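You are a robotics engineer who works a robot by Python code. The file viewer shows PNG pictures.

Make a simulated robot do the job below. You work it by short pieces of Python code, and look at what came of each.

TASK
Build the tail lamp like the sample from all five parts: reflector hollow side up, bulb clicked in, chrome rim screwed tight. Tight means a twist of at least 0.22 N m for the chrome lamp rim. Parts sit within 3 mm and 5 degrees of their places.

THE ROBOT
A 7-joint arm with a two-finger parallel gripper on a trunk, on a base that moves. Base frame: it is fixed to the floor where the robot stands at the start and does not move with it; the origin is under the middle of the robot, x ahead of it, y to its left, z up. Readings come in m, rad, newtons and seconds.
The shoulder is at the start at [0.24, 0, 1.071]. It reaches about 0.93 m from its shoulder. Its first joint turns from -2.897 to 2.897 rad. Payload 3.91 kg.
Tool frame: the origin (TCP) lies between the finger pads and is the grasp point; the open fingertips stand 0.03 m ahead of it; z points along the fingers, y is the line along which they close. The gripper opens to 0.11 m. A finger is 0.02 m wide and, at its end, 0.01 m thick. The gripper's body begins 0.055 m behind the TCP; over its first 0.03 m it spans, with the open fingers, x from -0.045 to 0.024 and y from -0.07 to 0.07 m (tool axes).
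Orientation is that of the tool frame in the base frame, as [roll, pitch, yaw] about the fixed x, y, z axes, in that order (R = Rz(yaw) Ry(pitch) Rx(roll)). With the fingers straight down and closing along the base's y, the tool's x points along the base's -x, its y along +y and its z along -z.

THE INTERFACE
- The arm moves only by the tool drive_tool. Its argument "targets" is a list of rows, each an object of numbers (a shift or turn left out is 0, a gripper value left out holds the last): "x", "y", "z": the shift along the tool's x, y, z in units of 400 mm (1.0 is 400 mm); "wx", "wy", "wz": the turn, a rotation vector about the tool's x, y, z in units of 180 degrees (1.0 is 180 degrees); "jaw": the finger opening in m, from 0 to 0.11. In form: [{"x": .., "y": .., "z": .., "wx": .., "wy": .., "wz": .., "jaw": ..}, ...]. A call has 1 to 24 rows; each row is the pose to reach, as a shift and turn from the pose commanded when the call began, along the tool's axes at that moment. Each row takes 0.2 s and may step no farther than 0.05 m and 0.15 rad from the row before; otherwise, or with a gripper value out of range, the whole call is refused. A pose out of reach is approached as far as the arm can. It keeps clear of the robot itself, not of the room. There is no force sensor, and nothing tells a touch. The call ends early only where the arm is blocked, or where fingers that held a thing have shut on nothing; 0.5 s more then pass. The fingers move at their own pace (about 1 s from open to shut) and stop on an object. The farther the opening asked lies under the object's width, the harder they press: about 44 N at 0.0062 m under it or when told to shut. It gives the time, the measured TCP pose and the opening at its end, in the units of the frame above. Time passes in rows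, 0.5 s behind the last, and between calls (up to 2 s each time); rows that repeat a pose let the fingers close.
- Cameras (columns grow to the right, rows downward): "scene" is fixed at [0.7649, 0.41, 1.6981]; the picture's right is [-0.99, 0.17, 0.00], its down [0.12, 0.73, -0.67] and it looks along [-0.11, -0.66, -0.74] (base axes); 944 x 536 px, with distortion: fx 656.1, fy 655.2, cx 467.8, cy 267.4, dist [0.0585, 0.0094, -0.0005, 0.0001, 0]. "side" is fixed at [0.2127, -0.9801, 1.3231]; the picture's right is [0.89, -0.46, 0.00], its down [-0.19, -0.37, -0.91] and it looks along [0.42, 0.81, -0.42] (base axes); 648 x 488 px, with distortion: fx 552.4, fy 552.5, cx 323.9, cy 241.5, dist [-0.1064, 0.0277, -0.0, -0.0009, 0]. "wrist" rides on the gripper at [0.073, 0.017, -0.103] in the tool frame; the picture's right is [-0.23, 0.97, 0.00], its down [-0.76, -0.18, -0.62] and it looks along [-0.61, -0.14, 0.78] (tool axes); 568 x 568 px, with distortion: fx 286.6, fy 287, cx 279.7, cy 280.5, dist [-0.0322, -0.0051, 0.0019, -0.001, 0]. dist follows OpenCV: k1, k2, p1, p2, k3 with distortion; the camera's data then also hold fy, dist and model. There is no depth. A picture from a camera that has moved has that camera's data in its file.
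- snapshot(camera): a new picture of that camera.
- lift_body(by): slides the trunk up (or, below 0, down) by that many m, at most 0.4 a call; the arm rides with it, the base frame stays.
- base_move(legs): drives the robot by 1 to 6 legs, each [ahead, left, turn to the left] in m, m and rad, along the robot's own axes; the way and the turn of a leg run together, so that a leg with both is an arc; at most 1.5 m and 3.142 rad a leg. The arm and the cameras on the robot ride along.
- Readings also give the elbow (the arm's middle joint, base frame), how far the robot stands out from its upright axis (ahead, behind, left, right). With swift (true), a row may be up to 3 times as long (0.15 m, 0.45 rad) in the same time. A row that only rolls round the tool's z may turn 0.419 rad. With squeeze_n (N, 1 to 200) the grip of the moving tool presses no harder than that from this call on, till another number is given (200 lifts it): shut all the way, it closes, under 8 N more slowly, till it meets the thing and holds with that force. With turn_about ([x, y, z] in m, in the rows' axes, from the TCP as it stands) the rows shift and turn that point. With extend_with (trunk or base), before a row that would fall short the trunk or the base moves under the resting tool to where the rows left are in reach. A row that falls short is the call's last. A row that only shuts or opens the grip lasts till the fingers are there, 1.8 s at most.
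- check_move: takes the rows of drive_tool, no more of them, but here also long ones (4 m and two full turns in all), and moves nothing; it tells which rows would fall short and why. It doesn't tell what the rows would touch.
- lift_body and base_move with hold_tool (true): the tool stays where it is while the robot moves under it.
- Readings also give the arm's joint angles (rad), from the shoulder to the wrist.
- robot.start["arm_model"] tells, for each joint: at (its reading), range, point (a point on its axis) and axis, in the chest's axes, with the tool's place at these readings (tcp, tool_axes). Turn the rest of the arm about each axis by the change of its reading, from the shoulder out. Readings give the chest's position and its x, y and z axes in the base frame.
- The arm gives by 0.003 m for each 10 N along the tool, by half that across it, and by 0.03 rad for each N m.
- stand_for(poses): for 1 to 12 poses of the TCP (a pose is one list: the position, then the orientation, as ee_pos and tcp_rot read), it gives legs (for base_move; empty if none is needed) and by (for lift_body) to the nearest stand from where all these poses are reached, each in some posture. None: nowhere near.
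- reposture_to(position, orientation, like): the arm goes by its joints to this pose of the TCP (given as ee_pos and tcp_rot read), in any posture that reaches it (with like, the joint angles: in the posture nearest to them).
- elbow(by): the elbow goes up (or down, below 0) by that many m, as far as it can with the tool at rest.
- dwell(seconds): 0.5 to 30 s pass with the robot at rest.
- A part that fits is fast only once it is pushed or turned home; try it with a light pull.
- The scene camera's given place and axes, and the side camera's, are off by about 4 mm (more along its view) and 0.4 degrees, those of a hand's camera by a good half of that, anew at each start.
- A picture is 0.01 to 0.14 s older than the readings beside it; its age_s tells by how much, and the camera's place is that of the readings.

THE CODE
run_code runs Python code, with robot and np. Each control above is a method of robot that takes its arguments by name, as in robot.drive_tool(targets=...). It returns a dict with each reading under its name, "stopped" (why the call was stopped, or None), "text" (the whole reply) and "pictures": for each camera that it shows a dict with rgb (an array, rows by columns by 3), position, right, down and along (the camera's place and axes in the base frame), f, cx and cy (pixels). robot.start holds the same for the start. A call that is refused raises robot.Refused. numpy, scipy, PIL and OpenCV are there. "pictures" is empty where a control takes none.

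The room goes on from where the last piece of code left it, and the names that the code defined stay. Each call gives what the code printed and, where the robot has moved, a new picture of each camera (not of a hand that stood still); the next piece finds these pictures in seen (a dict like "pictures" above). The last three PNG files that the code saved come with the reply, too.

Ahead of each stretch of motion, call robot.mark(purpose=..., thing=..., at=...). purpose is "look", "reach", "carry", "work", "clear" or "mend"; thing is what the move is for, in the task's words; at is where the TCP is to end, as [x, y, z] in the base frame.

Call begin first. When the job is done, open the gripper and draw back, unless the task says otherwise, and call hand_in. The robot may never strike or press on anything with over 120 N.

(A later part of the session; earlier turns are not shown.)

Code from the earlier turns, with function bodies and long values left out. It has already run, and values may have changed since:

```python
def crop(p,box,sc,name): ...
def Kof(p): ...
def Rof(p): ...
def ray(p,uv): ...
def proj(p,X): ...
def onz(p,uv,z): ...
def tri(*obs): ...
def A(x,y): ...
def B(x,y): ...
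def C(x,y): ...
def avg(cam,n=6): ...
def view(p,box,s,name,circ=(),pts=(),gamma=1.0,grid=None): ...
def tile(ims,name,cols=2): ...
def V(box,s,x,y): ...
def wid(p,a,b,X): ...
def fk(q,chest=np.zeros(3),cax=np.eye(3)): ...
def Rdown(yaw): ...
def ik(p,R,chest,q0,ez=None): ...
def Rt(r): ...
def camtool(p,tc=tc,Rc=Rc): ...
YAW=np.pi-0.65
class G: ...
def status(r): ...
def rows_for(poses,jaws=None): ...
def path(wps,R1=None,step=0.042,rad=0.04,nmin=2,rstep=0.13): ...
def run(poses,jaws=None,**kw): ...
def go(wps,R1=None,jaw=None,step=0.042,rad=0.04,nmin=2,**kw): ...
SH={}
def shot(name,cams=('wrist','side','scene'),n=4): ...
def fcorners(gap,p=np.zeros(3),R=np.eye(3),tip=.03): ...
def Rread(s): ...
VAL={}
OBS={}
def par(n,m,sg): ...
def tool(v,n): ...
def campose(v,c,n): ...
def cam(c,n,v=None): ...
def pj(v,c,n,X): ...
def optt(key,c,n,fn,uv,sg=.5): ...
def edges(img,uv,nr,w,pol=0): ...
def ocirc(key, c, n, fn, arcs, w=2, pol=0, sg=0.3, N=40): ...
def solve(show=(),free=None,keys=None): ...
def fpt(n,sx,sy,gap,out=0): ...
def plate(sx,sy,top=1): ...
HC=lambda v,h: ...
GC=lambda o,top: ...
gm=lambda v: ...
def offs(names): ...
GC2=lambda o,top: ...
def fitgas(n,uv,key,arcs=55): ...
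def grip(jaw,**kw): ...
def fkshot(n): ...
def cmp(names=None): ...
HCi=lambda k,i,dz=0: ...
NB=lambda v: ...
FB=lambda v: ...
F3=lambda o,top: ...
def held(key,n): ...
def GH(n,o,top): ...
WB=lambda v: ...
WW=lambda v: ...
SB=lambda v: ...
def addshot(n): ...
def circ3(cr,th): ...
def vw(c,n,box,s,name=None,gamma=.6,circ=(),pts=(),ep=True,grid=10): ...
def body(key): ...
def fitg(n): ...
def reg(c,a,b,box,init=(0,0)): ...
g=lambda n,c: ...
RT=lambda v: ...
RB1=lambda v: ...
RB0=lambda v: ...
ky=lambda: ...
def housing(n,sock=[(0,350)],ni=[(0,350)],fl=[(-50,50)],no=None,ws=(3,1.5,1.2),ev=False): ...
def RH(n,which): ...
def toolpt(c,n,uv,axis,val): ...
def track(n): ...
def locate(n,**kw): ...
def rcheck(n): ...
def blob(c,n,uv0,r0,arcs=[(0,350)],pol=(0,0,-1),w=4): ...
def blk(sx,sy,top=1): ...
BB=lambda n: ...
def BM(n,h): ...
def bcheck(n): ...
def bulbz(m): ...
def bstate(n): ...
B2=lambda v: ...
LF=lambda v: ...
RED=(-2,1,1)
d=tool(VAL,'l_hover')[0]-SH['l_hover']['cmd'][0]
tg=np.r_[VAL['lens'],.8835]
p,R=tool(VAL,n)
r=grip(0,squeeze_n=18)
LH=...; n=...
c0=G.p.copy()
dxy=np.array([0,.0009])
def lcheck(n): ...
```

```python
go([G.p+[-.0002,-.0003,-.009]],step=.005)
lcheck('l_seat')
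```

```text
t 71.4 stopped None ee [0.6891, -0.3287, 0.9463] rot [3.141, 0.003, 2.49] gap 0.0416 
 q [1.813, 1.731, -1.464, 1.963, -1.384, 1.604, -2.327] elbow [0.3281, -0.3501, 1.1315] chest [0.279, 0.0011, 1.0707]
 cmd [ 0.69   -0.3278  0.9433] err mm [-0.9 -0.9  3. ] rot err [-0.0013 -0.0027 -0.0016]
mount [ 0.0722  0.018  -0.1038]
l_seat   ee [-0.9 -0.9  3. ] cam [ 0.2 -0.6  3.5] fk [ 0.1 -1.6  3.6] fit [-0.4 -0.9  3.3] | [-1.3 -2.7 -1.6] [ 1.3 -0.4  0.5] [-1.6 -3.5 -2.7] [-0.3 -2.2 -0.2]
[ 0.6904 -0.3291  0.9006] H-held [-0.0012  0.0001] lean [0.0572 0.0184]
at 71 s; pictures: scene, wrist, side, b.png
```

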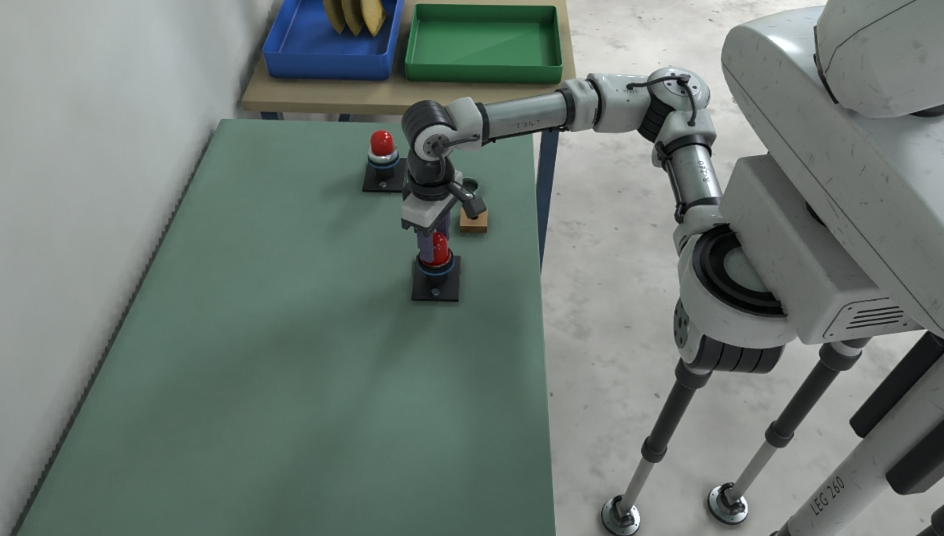

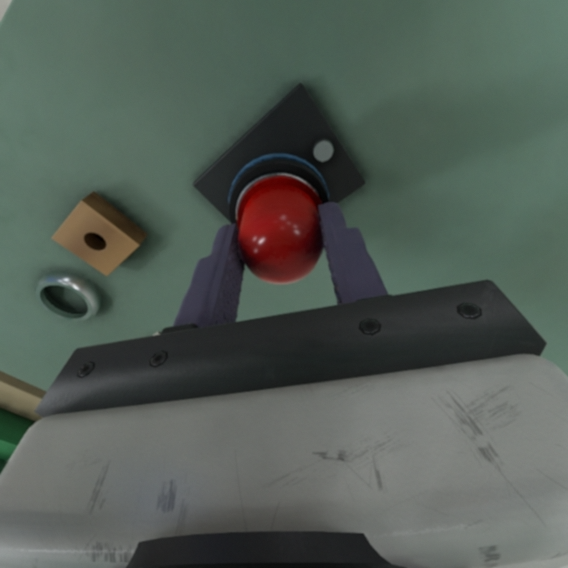

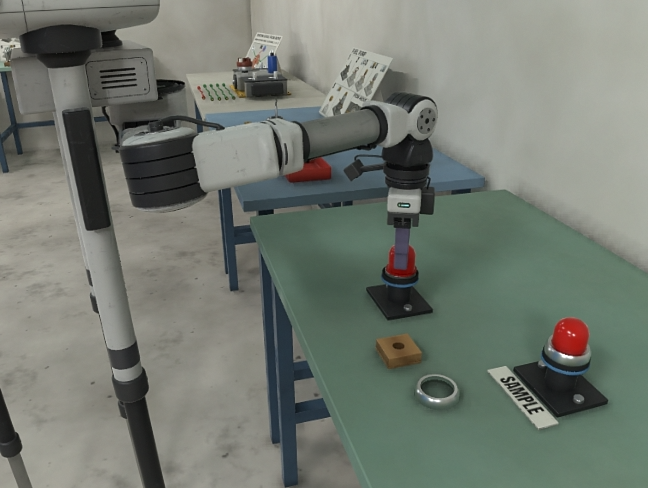

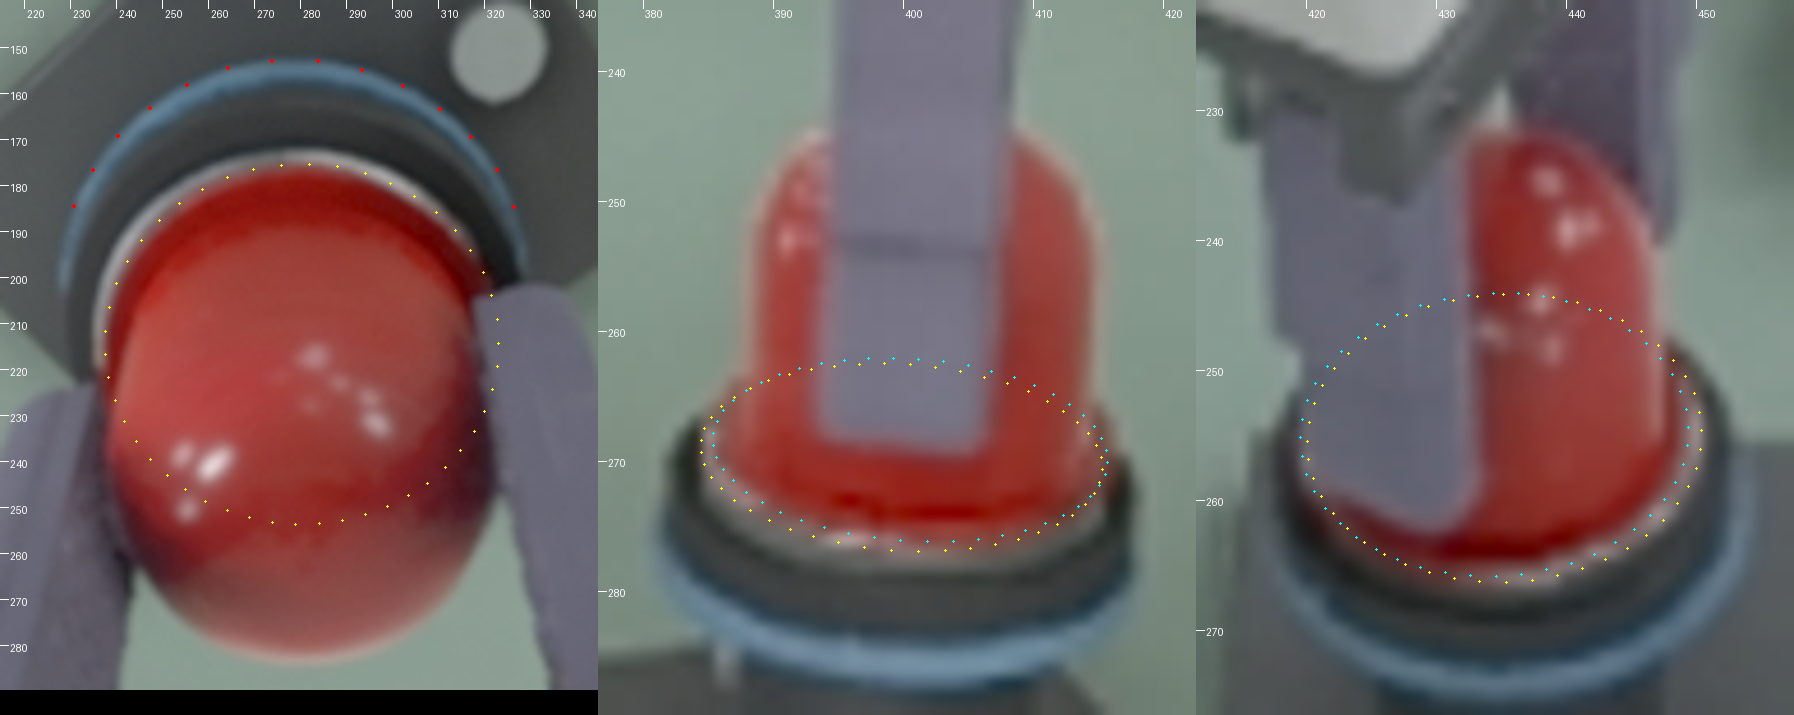

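```python
c0=G.p.copy()
run([(c0+[-.0003,0,.0014],G.R),(c0+[-.0008,0,.0014],G.R)])
lcheck('l_seat2')
```

```text
t 72.1 stopped None ee [0.6882, -0.3292, 0.9465] rot [3.141, 0.003, 2.49] gap 0.0416 
 q [1.817, 1.731, -1.464, 1.967, -1.382, 1.604, -2.327] elbow [0.3274, -0.3505, 1.1314] chest [0.2792, 0.001, 1.0705]
 cmd [ 0.6892 -0.3278  0.9447] err mm [-1.  -1.4  1.8] rot err [-0.0013 -0.0027 -0.0016]
mount [ 0.0725  0.0181 -0.1034]
l_seat2  ee [-1.  -1.4  1.8] cam [-0.1 -0.8  1.9] fk [-0.8 -1.   1.9] fit [-0.9 -0.6  1.9] | [-1.3 -2.7 -1.6] [ 2.2 -0.6 -1.1] [ 0.1 -2.4 -2.7] [ 0.1 -1.9 -1.2]
[ 0.689  -0.3288  0.9006] H-held [ 0.0002 -0.0002] lean [0.0934 0.0664]
at 72 s; pictures: scene, wrist, side, b.png
```

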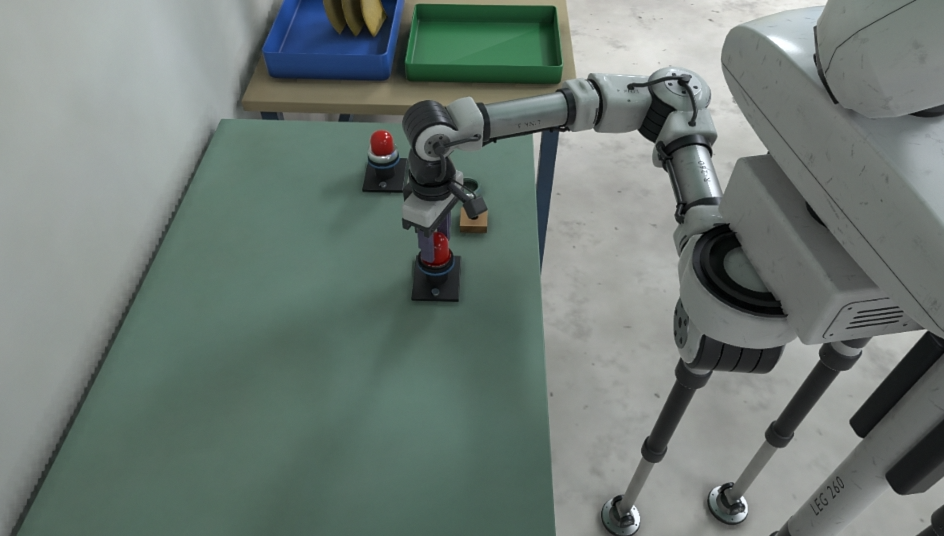

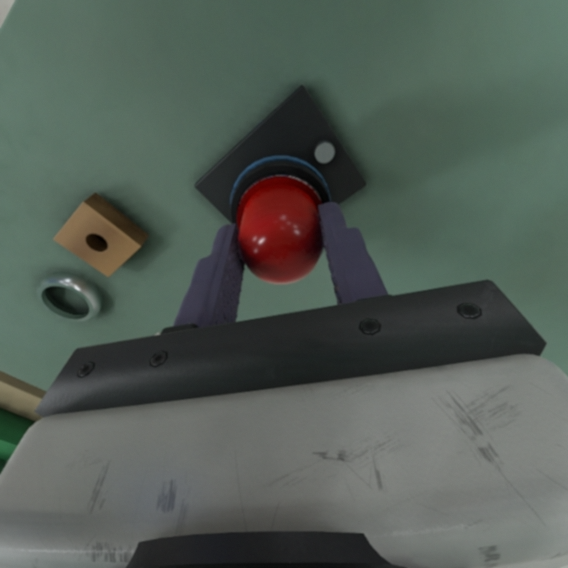

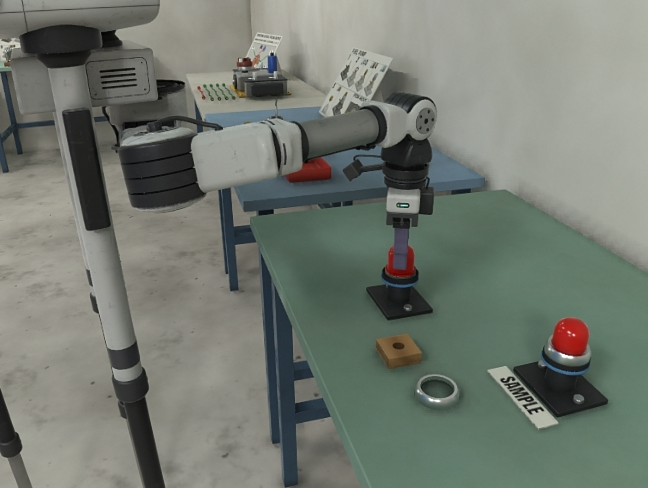

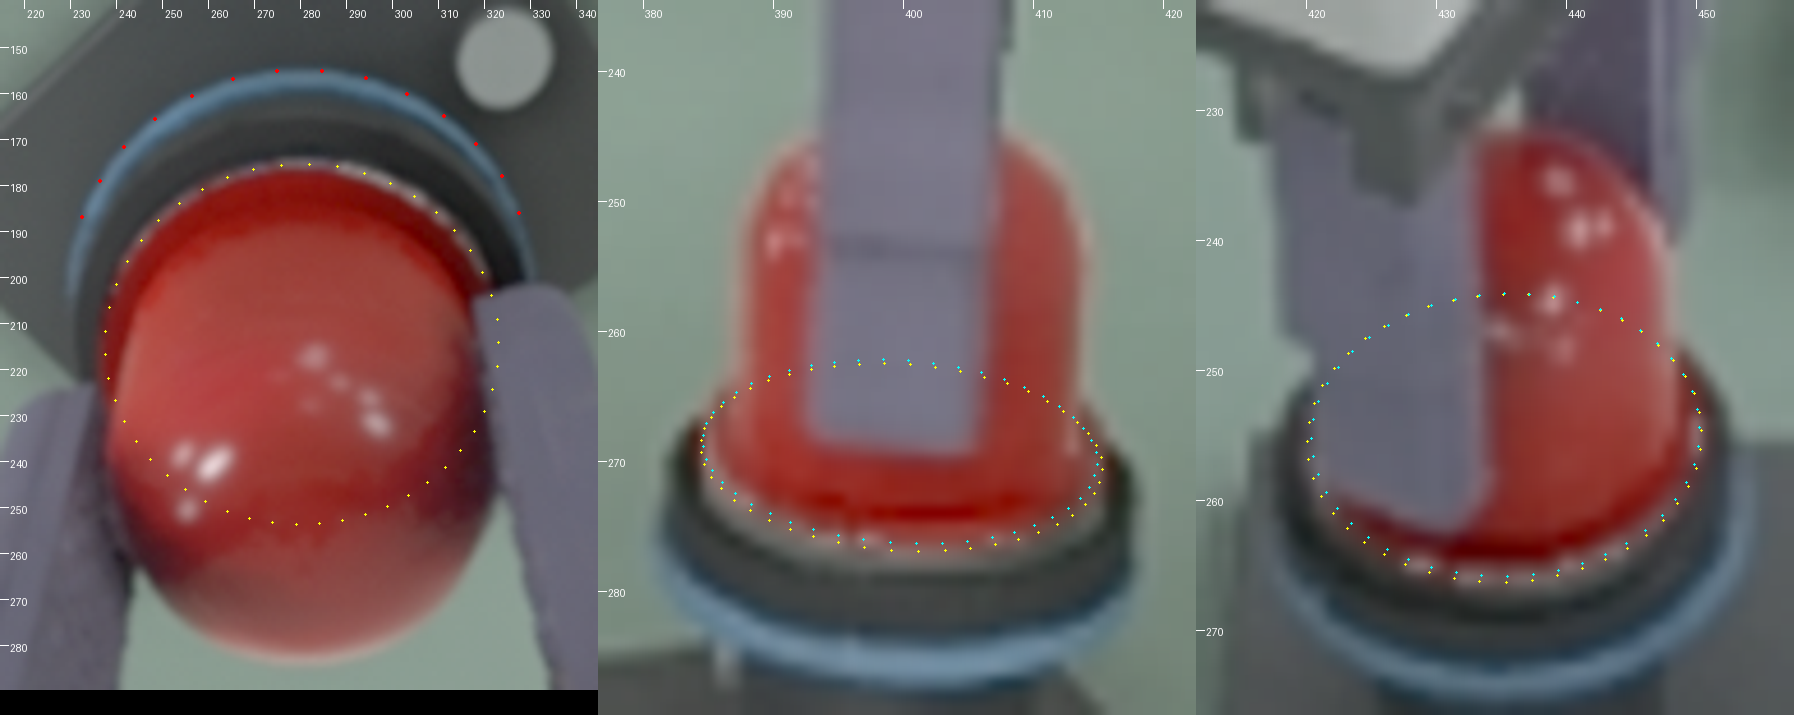

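```python
robot.mark(purpose='clear',thing='red lens',at=[.689,-.329,1.0])
grip(.088)
rm=VAL['rim'];print(rm);d=np.array([-.0015,-.0006,.0015])
robot.mark(purpose='reach',thing='chrome rim',at=[float(rm[0]),float(rm[1]),.8725])
ps=path([[G.p[0],G.p[1],1.012],np.r_[rm[:2]-d[:2],.975],np.r_[rm[:2]-d[:2],.905]],Rdown(np.pi-.76),rad=.035)
c=robot.check_move(targets=rows_for(ps))['text'];print(c,np.array([p for p,R in ps])[:6])
if 'every row is in reach' in c:
    run(ps)
    n='m_hover';shot(n);addshot(n);cmp([n])
    cc=[(*rm,.0215),(*rm[:2],.8404,.0285)]
    vw('wrist',n,(215,140,345,270),7,'a.png',gamma=.8,circ=cc)
    tile([vw('side',n,(400,355,470,420),9,circ=cc),vw('scene',n,(407,222,463,282),10)],'b.png')
```

```text
t 73.1 stopped None ee [0.6878, -0.3291, 0.9461] rot [3.139, 0.003, 2.489] gap 0.0882 
 q [1.819, 1.73, -1.464, 1.969, -1.382, 1.604, -2.327] elbow [0.3274, -0.3505, 1.1314] chest [0.2792, 0.001, 1.0706]
 cmd [ 0.6892 -0.3278  0.9447] err mm [-1.4 -1.3  1.4] rot err [ 0.0002 -0.004  -0.0026]
[ 0.5994 -0.5479  0.8522]
every row is in reach [[ 0.6892 -0.3278  0.9568]
 [ 0.6891 -0.3281  0.9833]
 [ 0.68   -0.3507  1.0073]
 [ 0.6654 -0.387   1.002 ]
 [ 0.6508 -0.4232  0.9959]
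 [ 0.6363 -0.4594  0.9898]]
t 75.8 stopped None ee [0.5987, -0.5475, 0.9065] rot [3.141, 0.001, 2.378] gap 0.0882 
 q [1.902, 1.635, -1.538, 1.421, -1.513, 1.613, -2.857] elbow [0.2969, -0.3494, 1.0958] chest [0.2792, 0.0011, 1.0706]
 cmd [ 0.6009 -0.5473  0.905 ] err mm [-2.2 -0.2  1.5] rot err [-0.0003 -0.0011 -0.0036]
mount [ 0.0722  0.0165 -0.1045]
m_hover  ee [-2.2 -0.2  1.5] cam [-2.1 -1.4  2.8] fk [-1.6 -0.9  2.5] fit [-2.1 -0.7  2.3] | [-0.3 -1.1 -3.6] [ 0.7  0.3 -2.4] [-0.7  0.6 -3.4] [-0.1  0.3 -2.5]
at 76 s; pictures: scene, wrist, side, a.png, b.png
```

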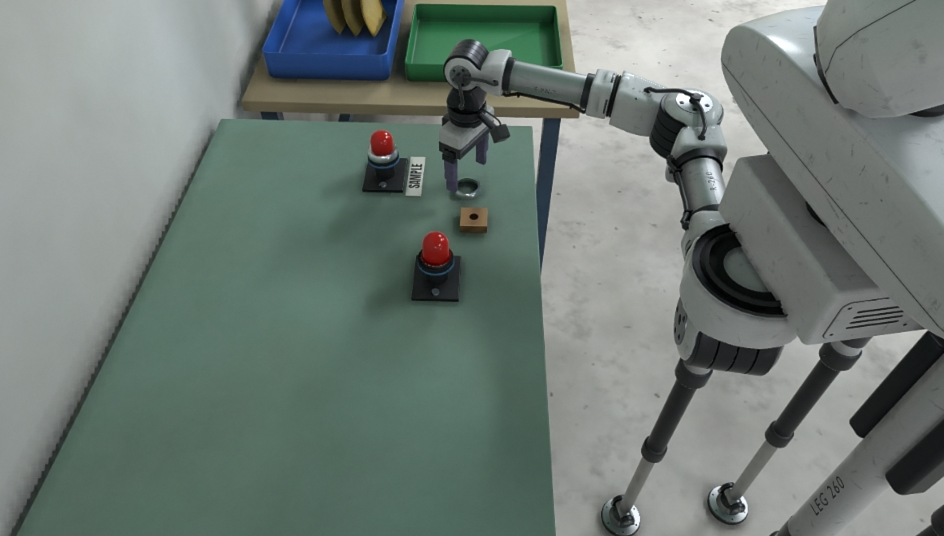

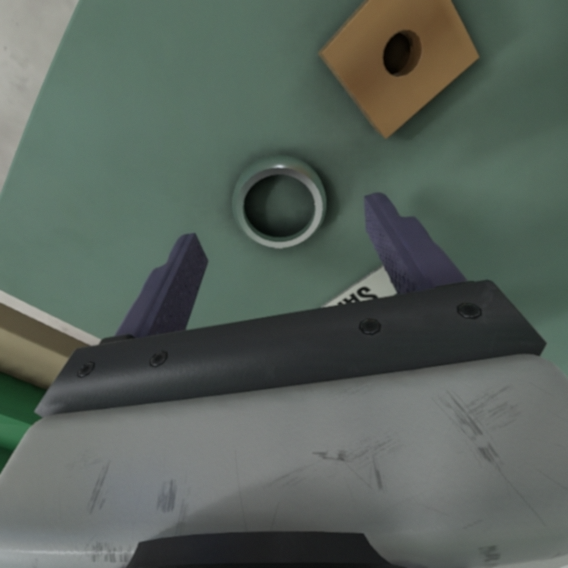

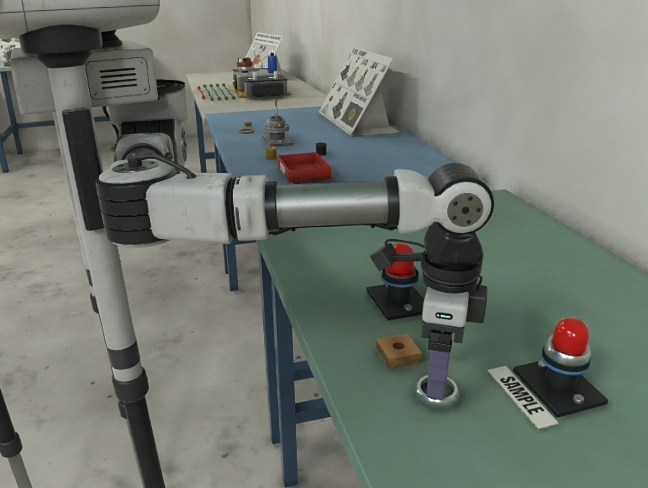

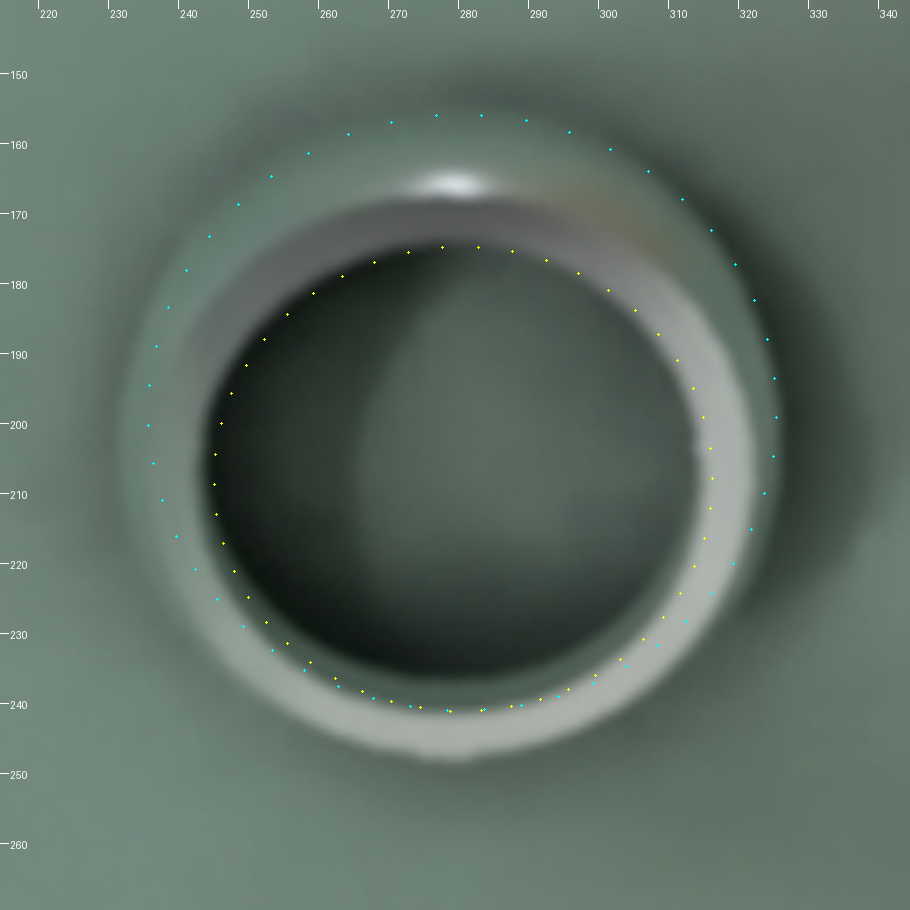

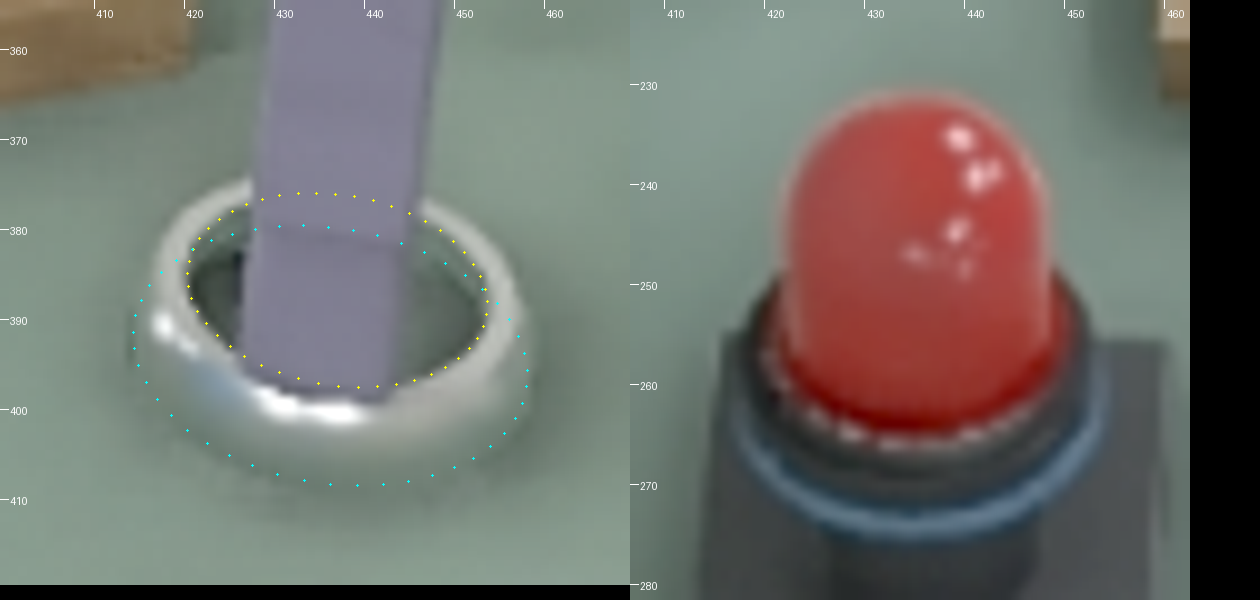

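```python
n='m_hover'
for k in [k for k in OBS if k[0]=='r']: OBS.pop(k)
par('rimd',[.0217,.0255,.0295],.001)
MI=lambda v:(*v['rim'],v['rimd'][0]);MO=lambda v:(*v['rim'],v['rimd'][1])
for w in(2.2,1.3):
    ocirc('mi','wrist',n,MI,[(-110,110),(140,220)],w,(1,0,1));ocirc('mo','wrist',n,MO,[(110,250)],w,(-1,0,-1))
    ocirc('mi','side','start',MI,[(0,350)],1.3,(1,0,1));ocirc('mo','side','start',MO,[(110,250)],1.3,(-1,0,-1));ocirc('mi','scene','start',MI,[(0,350)],1.2,1)
    ocirc('mi','wrist','g_over',MI,[(-90,90)],w,1)
    solve(['rim','rimd'],free=['rim','rimd','T'+n],keys=[k for k in OBS if k[0] in('mi','mo')])
cmp([n])
vw('wrist',n,(215,140,345,270),5,'b.png',gamma=.8,circ=[MI(VAL),MO(VAL),(*VAL['rim'][:2],.8404,.0295)])
tg=np.r_[VAL['rim'][:2],.8724]
go([G.p+tg-tool(VAL,n)[0]],step=.018)
n='m_down';shot(n);addshot(n)
for w in(2.5,1.3):
    ocirc('mi','wrist',n,MI,[(-110,110),(140,220)],w,(1,0,1));ocirc('mo','wrist',n,MO,[(110,250)],w,(-1,0,-1));solve(free=['T'+n],keys=[k for k in OBS if k[2]==n])
cmp([n]);p,R=tool(VAL,n);print(p,'rim in tool',R.T@(VAL['rim']-p))
tile([vw('wrist',n,(185,150,375,300),4.5,gamma=.8,circ=[MI(VAL)]),vw('side',n,(400,360,470,430),9.5,pts=fcorners(.0892,p,R))],'a.png')
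```

```text
rim [ 0.5993 -0.5479  0.8524] +-mm [0.12 0.17 0.14]
rimd [0.0217 0.0261 0.0295] +-mm [0.08 0.14 1.  ]
bad: []
rim [ 0.5993 -0.548   0.8525] +-mm [0.12 0.16 0.14]
rimd [0.0217 0.0261 0.0295] +-mm [0.08 0.14 1.  ]
bad: []
m_hover  ee [-2.2 -0.2  1.5] cam [-2.1 -1.4  2.8] fk [-1.6 -0.9  2.5] fit [-1.2 -0.3  2.3] | [-0.3 -1.1 -3.6] [ 0.7  0.3 -2.4] [-0.7  0.6 -3.4] [ 0.1  0.1 -2.5]
t 77.0 stopped None ee [0.5994, -0.5471, 0.8729] rot [3.139, 0.002, 2.378] gap 0.0882 
 q [1.904, 1.59, -1.578, 1.426, -1.55, 1.566, -2.855] elbow [0.2949, -0.3517, 1.0795] chest [0.2791, 0.0011, 1.0706]
 cmd [ 0.6005 -0.5476  0.8701] err mm [-1.1  0.5  2.8] rot err [ 0.0005 -0.0032 -0.0036]
mount [ 0.0719  0.0173 -0.1016]
bad: []
bad: []
m_down   ee [-1.1  0.5  2.8] cam [-0.1 -0.1  1.2] fk [-1.4 -1.   1.8] fit [-0.6 -0.5  1.6] | [ 0.5 -3.2 -3.6] [ 2.  -1.1 -1.2] [ 0.4 -0.8 -4.8] [ 1.1 -1.4 -2.5]
[ 0.5999 -0.5481  0.8717] rim in tool [ 0.0006 -0.0003  0.0193]
at 77 s; pictures: scene, wrist, side, b.png, a.png
```

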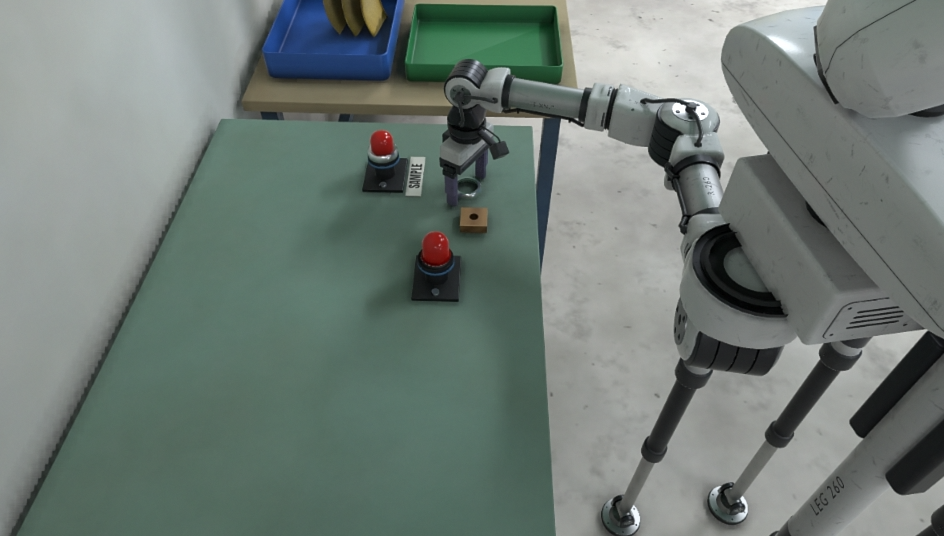

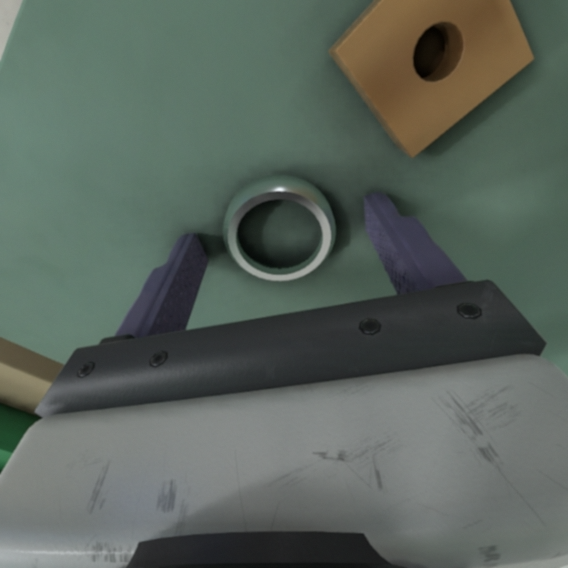

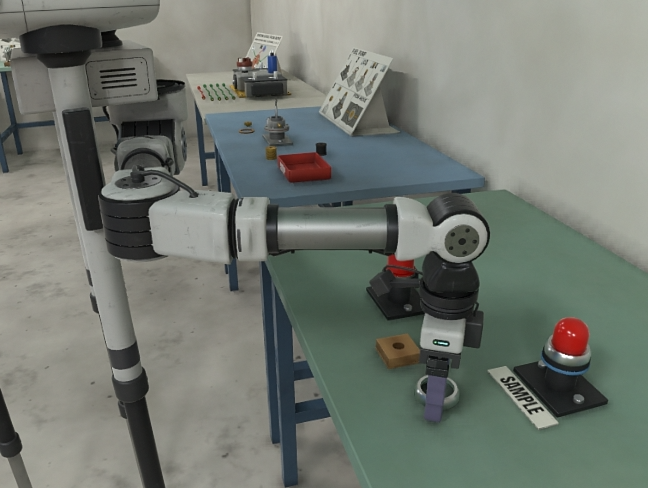

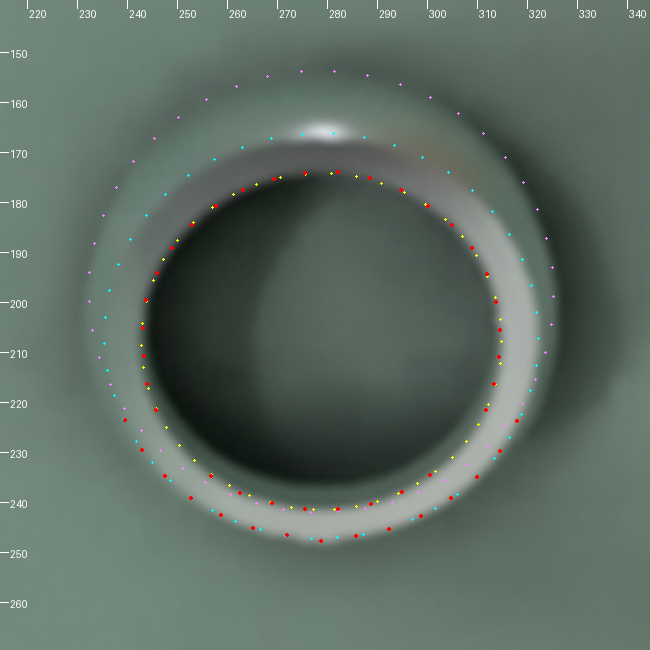

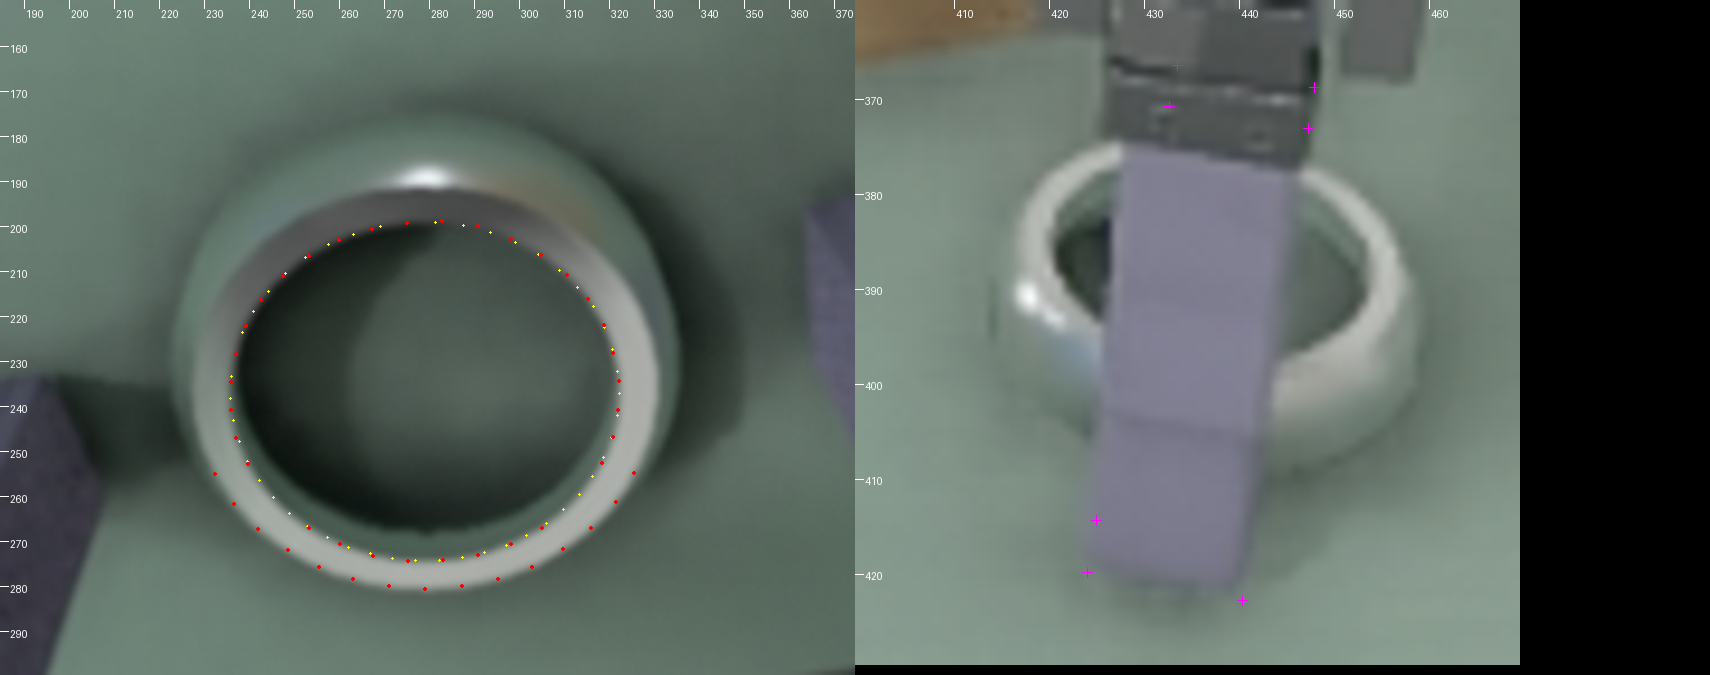

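```python
q=G.p+G.R@np.array([.0004,-.0002,-.0004])
r=run([(q,G.R)]*2,[None,0],squeeze_n=20)
shot('m_grip');addshot('m_grip')
if 0.053<r['finger_gap']<0.062:
    H=VAL['H'];dH=np.array([-.0012,-.0007,.0015])
    robot.mark(purpose='carry',thing='chrome rim',at=[*H.tolist(),.931])
    ps=path([[G.p[0],G.p[1],.965],np.r_[H,1.025]-dH,np.r_[H,.967]-dH],Rdown(YAW),rad=.035,step=.034)
    print(np.array([p for p,R in ps])[-6:],robot.check_move(targets=rows_for(ps))['text'])
    run(ps)
    n='m_over';locate(n,sock=None,ni=None,fl=[(-60,60)],no=None)
    par('mh',[.0002,0,.0197],[.001,.0003,.0008]);MH=lambda n,i:(lambda v:(*held('mh',n)(v),v['rimd'][i]))
    for w in(2,1.2):
        ocirc('mi','wrist',n,MH(n,0),[(-70,70)],w,RED);ocirc('mo','wrist',n,MH(n,1),[(125,235)],w,(-1,0,-1))
        m='m_grip';ocirc('mi','wrist',m,MH(m,0),[(-110,110),(140,220)],w,(1,0,1));ocirc('mo','wrist',m,MH(m,1),[(125,235)],w,(-1,0,-1))
        solve(['mh'],free=['mh','T'+n],keys=[k for k in OBS if k[2] in(n,m)])
    print(held('mh',n)(VAL),'H-held',VAL['H']-held('mh',n)(VAL)[:2])
    hc=[f(VAL) for f in(MH(n,0),MH(n,1))]
    tile([vw('wrist',n,(215,140,345,290),4.6,circ=hc),vw('side',n,(377,228,423,283),13,circ=hc),vw('scene',n,(412,215,458,270),13,circ=hc)],'b.png',3)
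```

```text
t 79.4 stopped None ee [0.599, -0.547, 0.8729] rot [3.139, 0.002, 2.378] gap 0.0572 
 q [1.904, 1.59, -1.578, 1.428, -1.55, 1.566, -2.855] elbow [0.2956, -0.3495, 1.0787] chest [0.2791, 0.0011, 1.0706]
 cmd [ 0.6    -0.5475  0.8705] err mm [-1.   0.5  2.4] rot err [ 0.0005 -0.0032 -0.0036]
mount [ 0.0718  0.0174 -0.1016]
[[ 0.6619 -0.3974  1.0051]
 [ 0.6741 -0.3678  1.013 ]
 [ 0.6863 -0.338   1.0152]
 [ 0.6903 -0.3283  0.9919]
 [ 0.6903 -0.3283  0.974 ]
 [ 0.6903 -0.3283  0.9655]] every row is in reach
t 82.8 stopped None ee [0.6885, -0.3278, 0.9664] rot [3.14, 0.002, 2.497] gap 0.0572 
 q [1.812, 1.747, -1.426, 1.953, -1.353, 1.635, -2.332] elbow [0.3292, -0.3527, 1.1382] chest [0.2791, 0.0011, 1.0706]
 cmd [ 0.6903 -0.3283  0.9655] err mm [-1.8  0.5  0.9] rot err [ 0.0001 -0.0026  0.0054]
mount [ 0.0729  0.017  -0.1022]
m_over   ee [-1.8  0.5  0.9] cam [-1.9  0.4 -0.1] fk [-0.9  0.2  0.2] fit [-1.2  0.6  0.6] | [ 0.1 -2.6  5.4] [ 3.7 -1.8  3.7] [ 0.3 -2.4  1.4] [ 0.9 -3.2  4.8]
mh [-0.0004  0.      0.0201] +-mm [0.13 0.07 0.2 ]
bad: [(('mi', 'wrist', 'm_over'), 1.6)]
mh [-0.0004 -0.      0.0201] +-mm [0.13 0.07 0.2 ]
bad: [(('mi', 'wrist', 'm_over'), 1.6)]
[ 0.6895 -0.3279  0.946 ] H-held [-0.0003 -0.0011]
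at 83 s; pictures: scene, wrist, side, b.png
```

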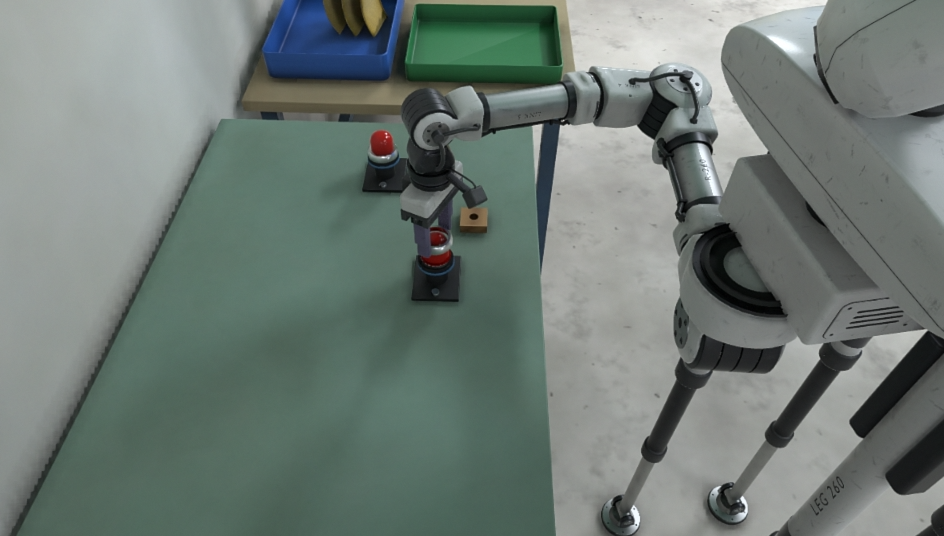

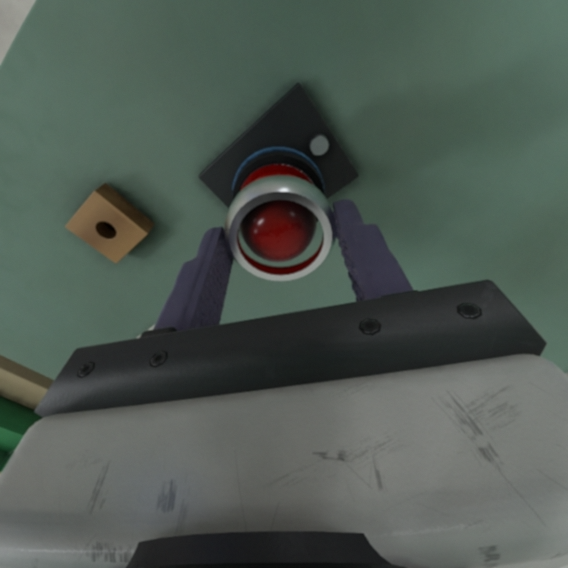

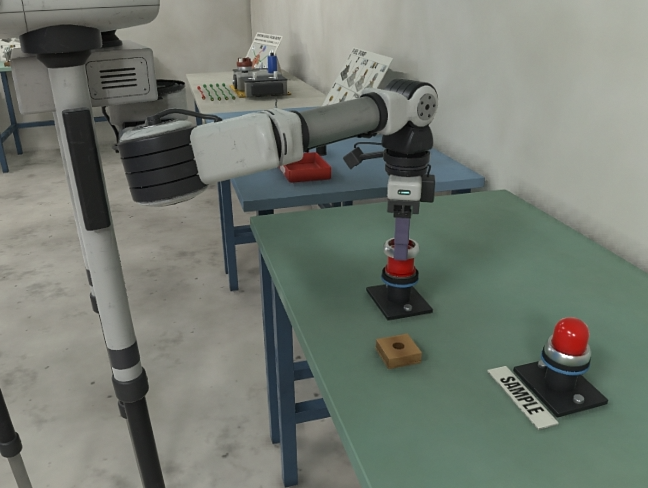

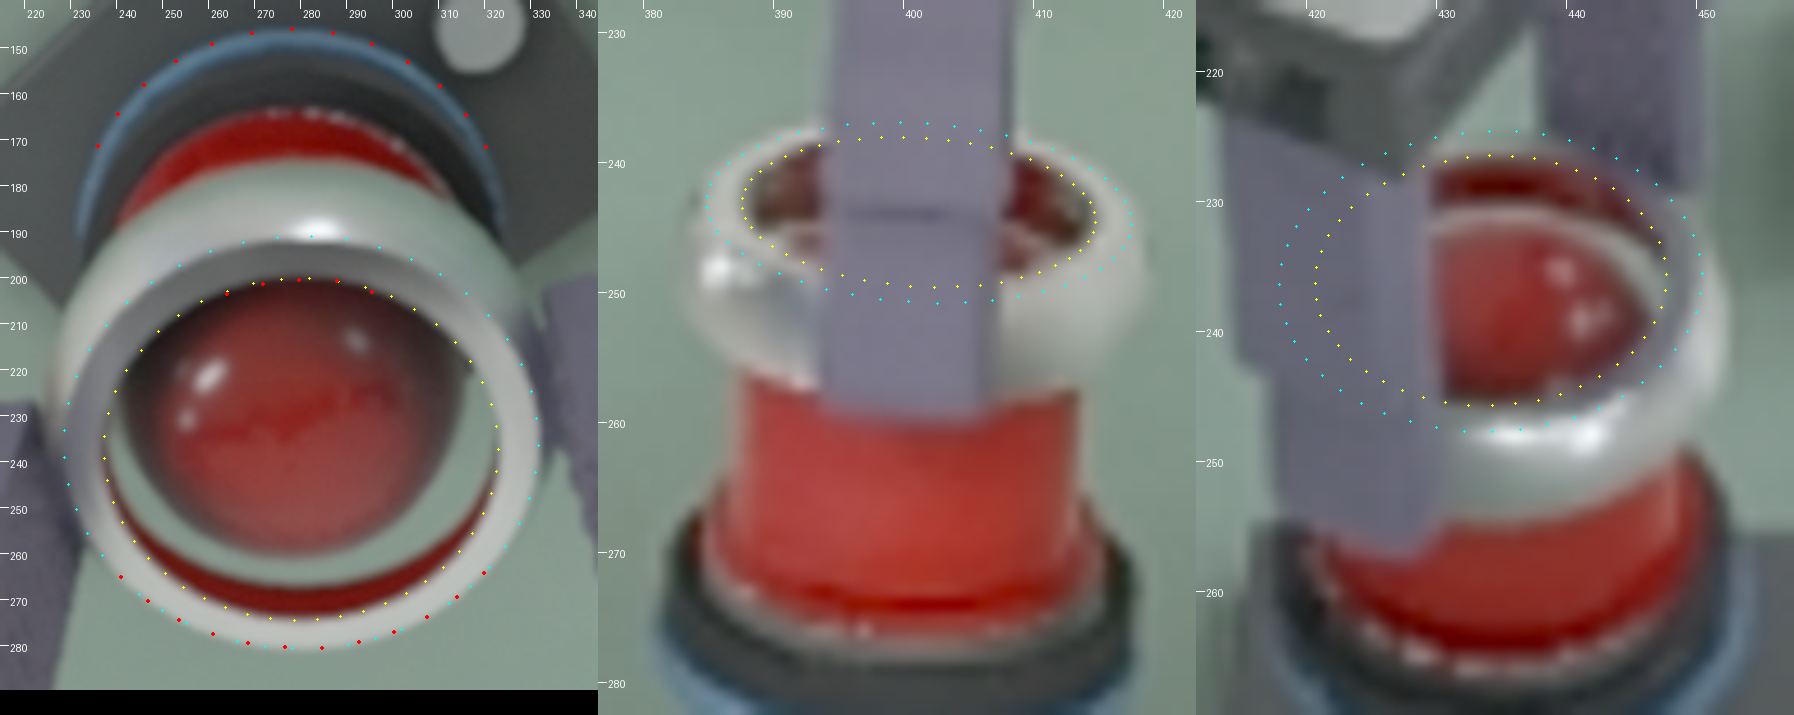

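```python
c0=G.p.copy();dxy=np.array([-.0005,-.0008])
go([c0+np.r_[dxy,-.004],c0+np.r_[dxy,-.028]],step=.008,rad=.002)
def mcheck(n,fl=[(-55,55)]):
    locate(n,sock=None,ni=None,fl=fl,no=None)
    t=held('mh',n)(VAL);print('top',t,'bottom z',t[2]-.0121,'H-held',VAL['H']-t[:2],'lean',reg('side','m_over',n,(85,55,135,100)))
    hc=[f(VAL) for f in(MH(n,0),MH(n,1))]
    tile([vw('wrist',n,(210,145,350,300),4.4,circ=hc),vw('side',n,(377,237,423,292),13,circ=hc),vw('scene',n,(412,224,458,279),13,circ=hc)],'b.png',3)
mcheck('m_low')
```

```text
t 84.1 stopped None ee [0.6901, -0.3293, 0.9395] rot [3.14, 0.002, 2.497] gap 0.0572 
 q [1.815, 1.716, -1.473, 1.965, -1.4, 1.602, -2.332] elbow [0.3276, -0.3553, 1.1282] chest [0.2791, 0.001, 1.0706]
 cmd [ 0.6898 -0.3291  0.9375] err mm [ 0.3 -0.2  2. ] rot err [ 0.0001 -0.0026  0.0054]
mount [ 0.0739  0.0163 -0.1026]
m_low    ee [ 0.3 -0.2  2. ] cam [-1.2 -0.4  1.3] fk [-0.7 -1.7  2.2] fit [-1.1 -0.5  2.3] | [ 0.1 -2.6  5.4] [3.2 0.2 3. ] [-0.5 -2.6  0.3] [ 1.  -2.3  3.6]
top [ 0.6891 -0.3298  0.9198] bottom z 0.9076504032280359 H-held [0.     0.0008] lean [0.0218 0.0116]
at 84 s; pictures: scene, wrist, side, b.png
```

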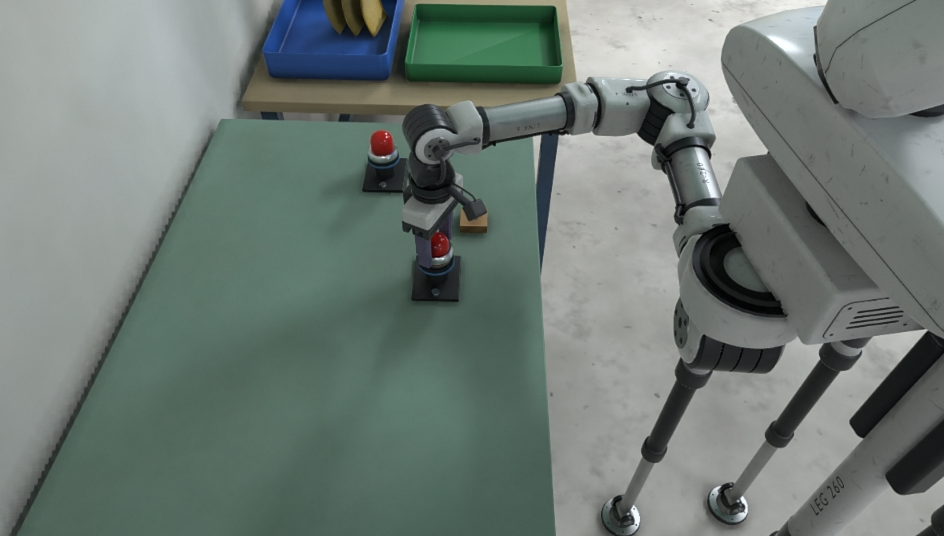

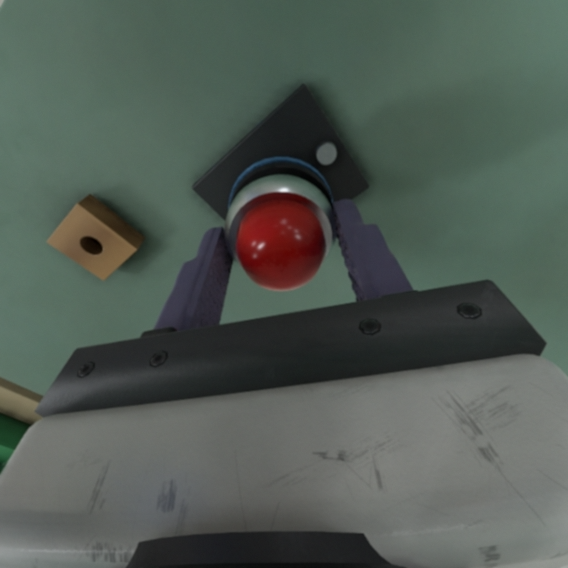

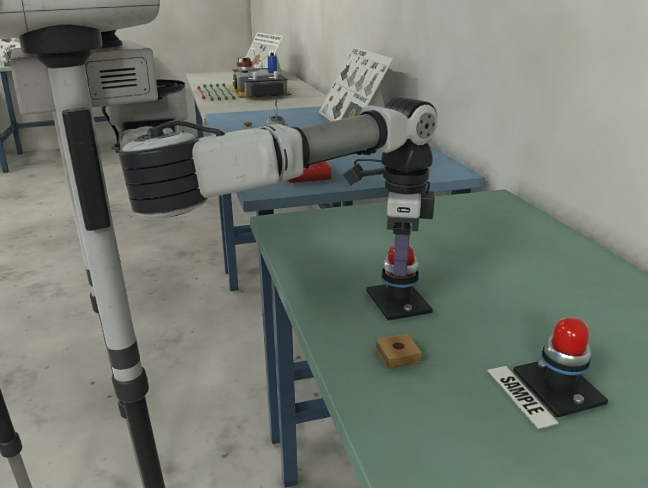

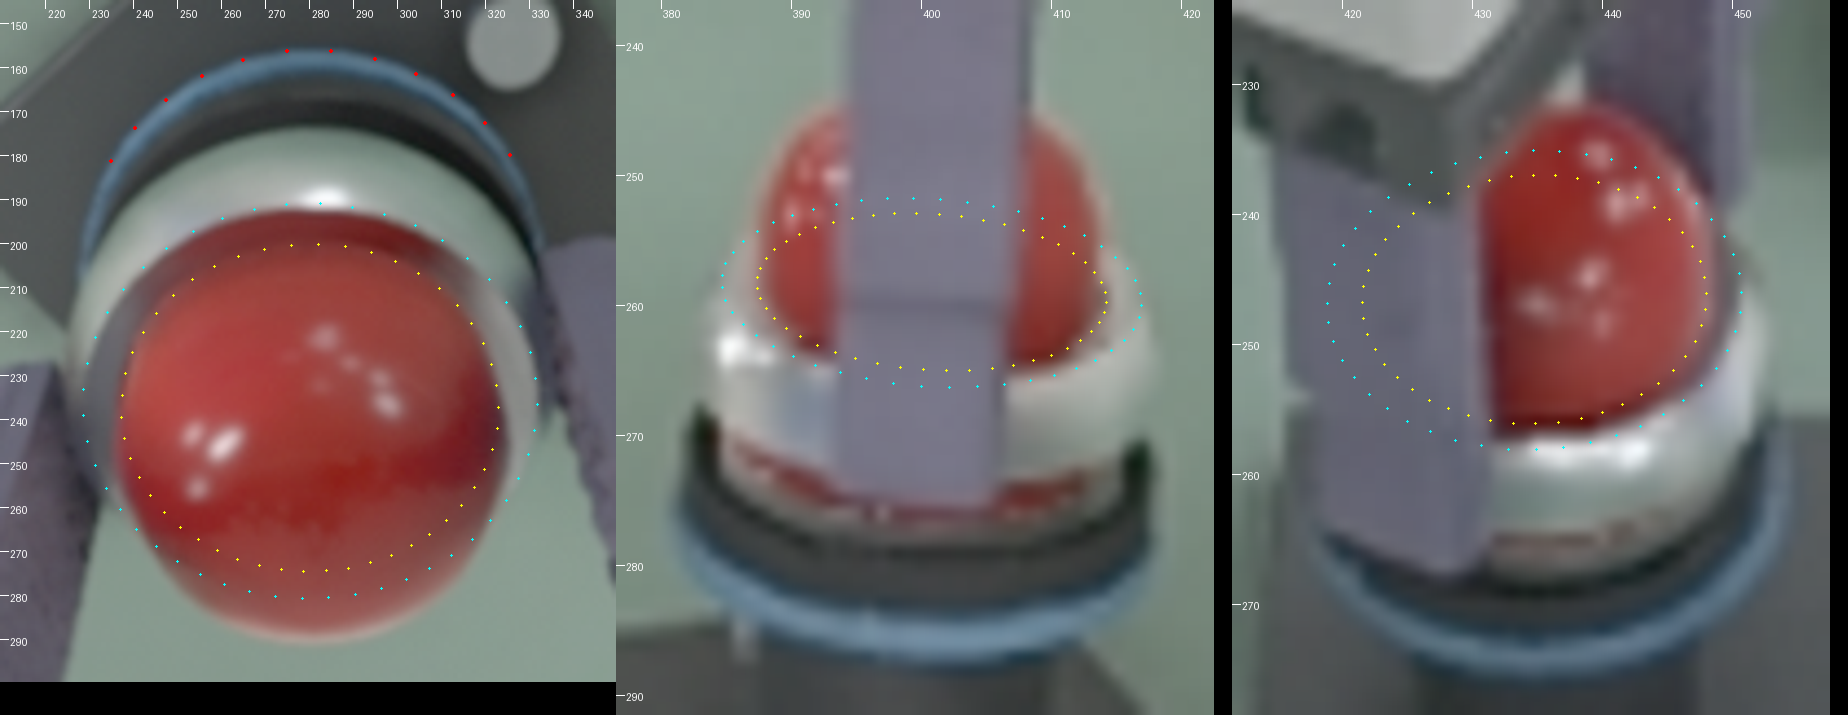

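```python
c0=G.p.copy();dxy=np.array([-.0001,.0005])
run([(c0+np.r_[dxy,-.0015],G.R),(c0+np.r_[dxy,-.005],G.R),(c0+np.r_[dxy,-.008],G.R),(c0+np.r_[dxy,-.0095],G.R)])
mcheck('m_on',fl=[(-50,50)])
```

```text
t 85.1 stopped None ee [0.6897, -0.3301, 0.9326] rot [3.14, 0.004, 2.497] gap 0.0572 
 q [1.815, 1.705, -1.485, 1.972, -1.414, 1.592, -2.327] elbow [0.331, -0.3551, 1.1229] chest [0.2789, 0.0012, 1.0707]
 cmd [ 0.6897 -0.3286  0.928 ] err mm [-0.  -1.5  4.6] rot err [-0.0011 -0.0042  0.0054]
mount [ 0.0749  0.0173 -0.1015]
m_on     ee [-0.  -1.5  4.6] cam [-1.7 -0.3  2.8] fk [-0.3 -0.9  4.1] fit [-0.8 -0.3  4.2] | [-1.1 -4.2  5.4] [ 0.6 -0.8  5.1] [ 0.5 -4.8  0.1] [-1.  -3.   3.4]
top [ 0.6893 -0.3291  0.9121] bottom z 0.8999894145121405 H-held [-0.0002  0.0001] lean [-0.1942 -0.0996]
at 85 s; pictures: scene, wrist, side, b.png
```

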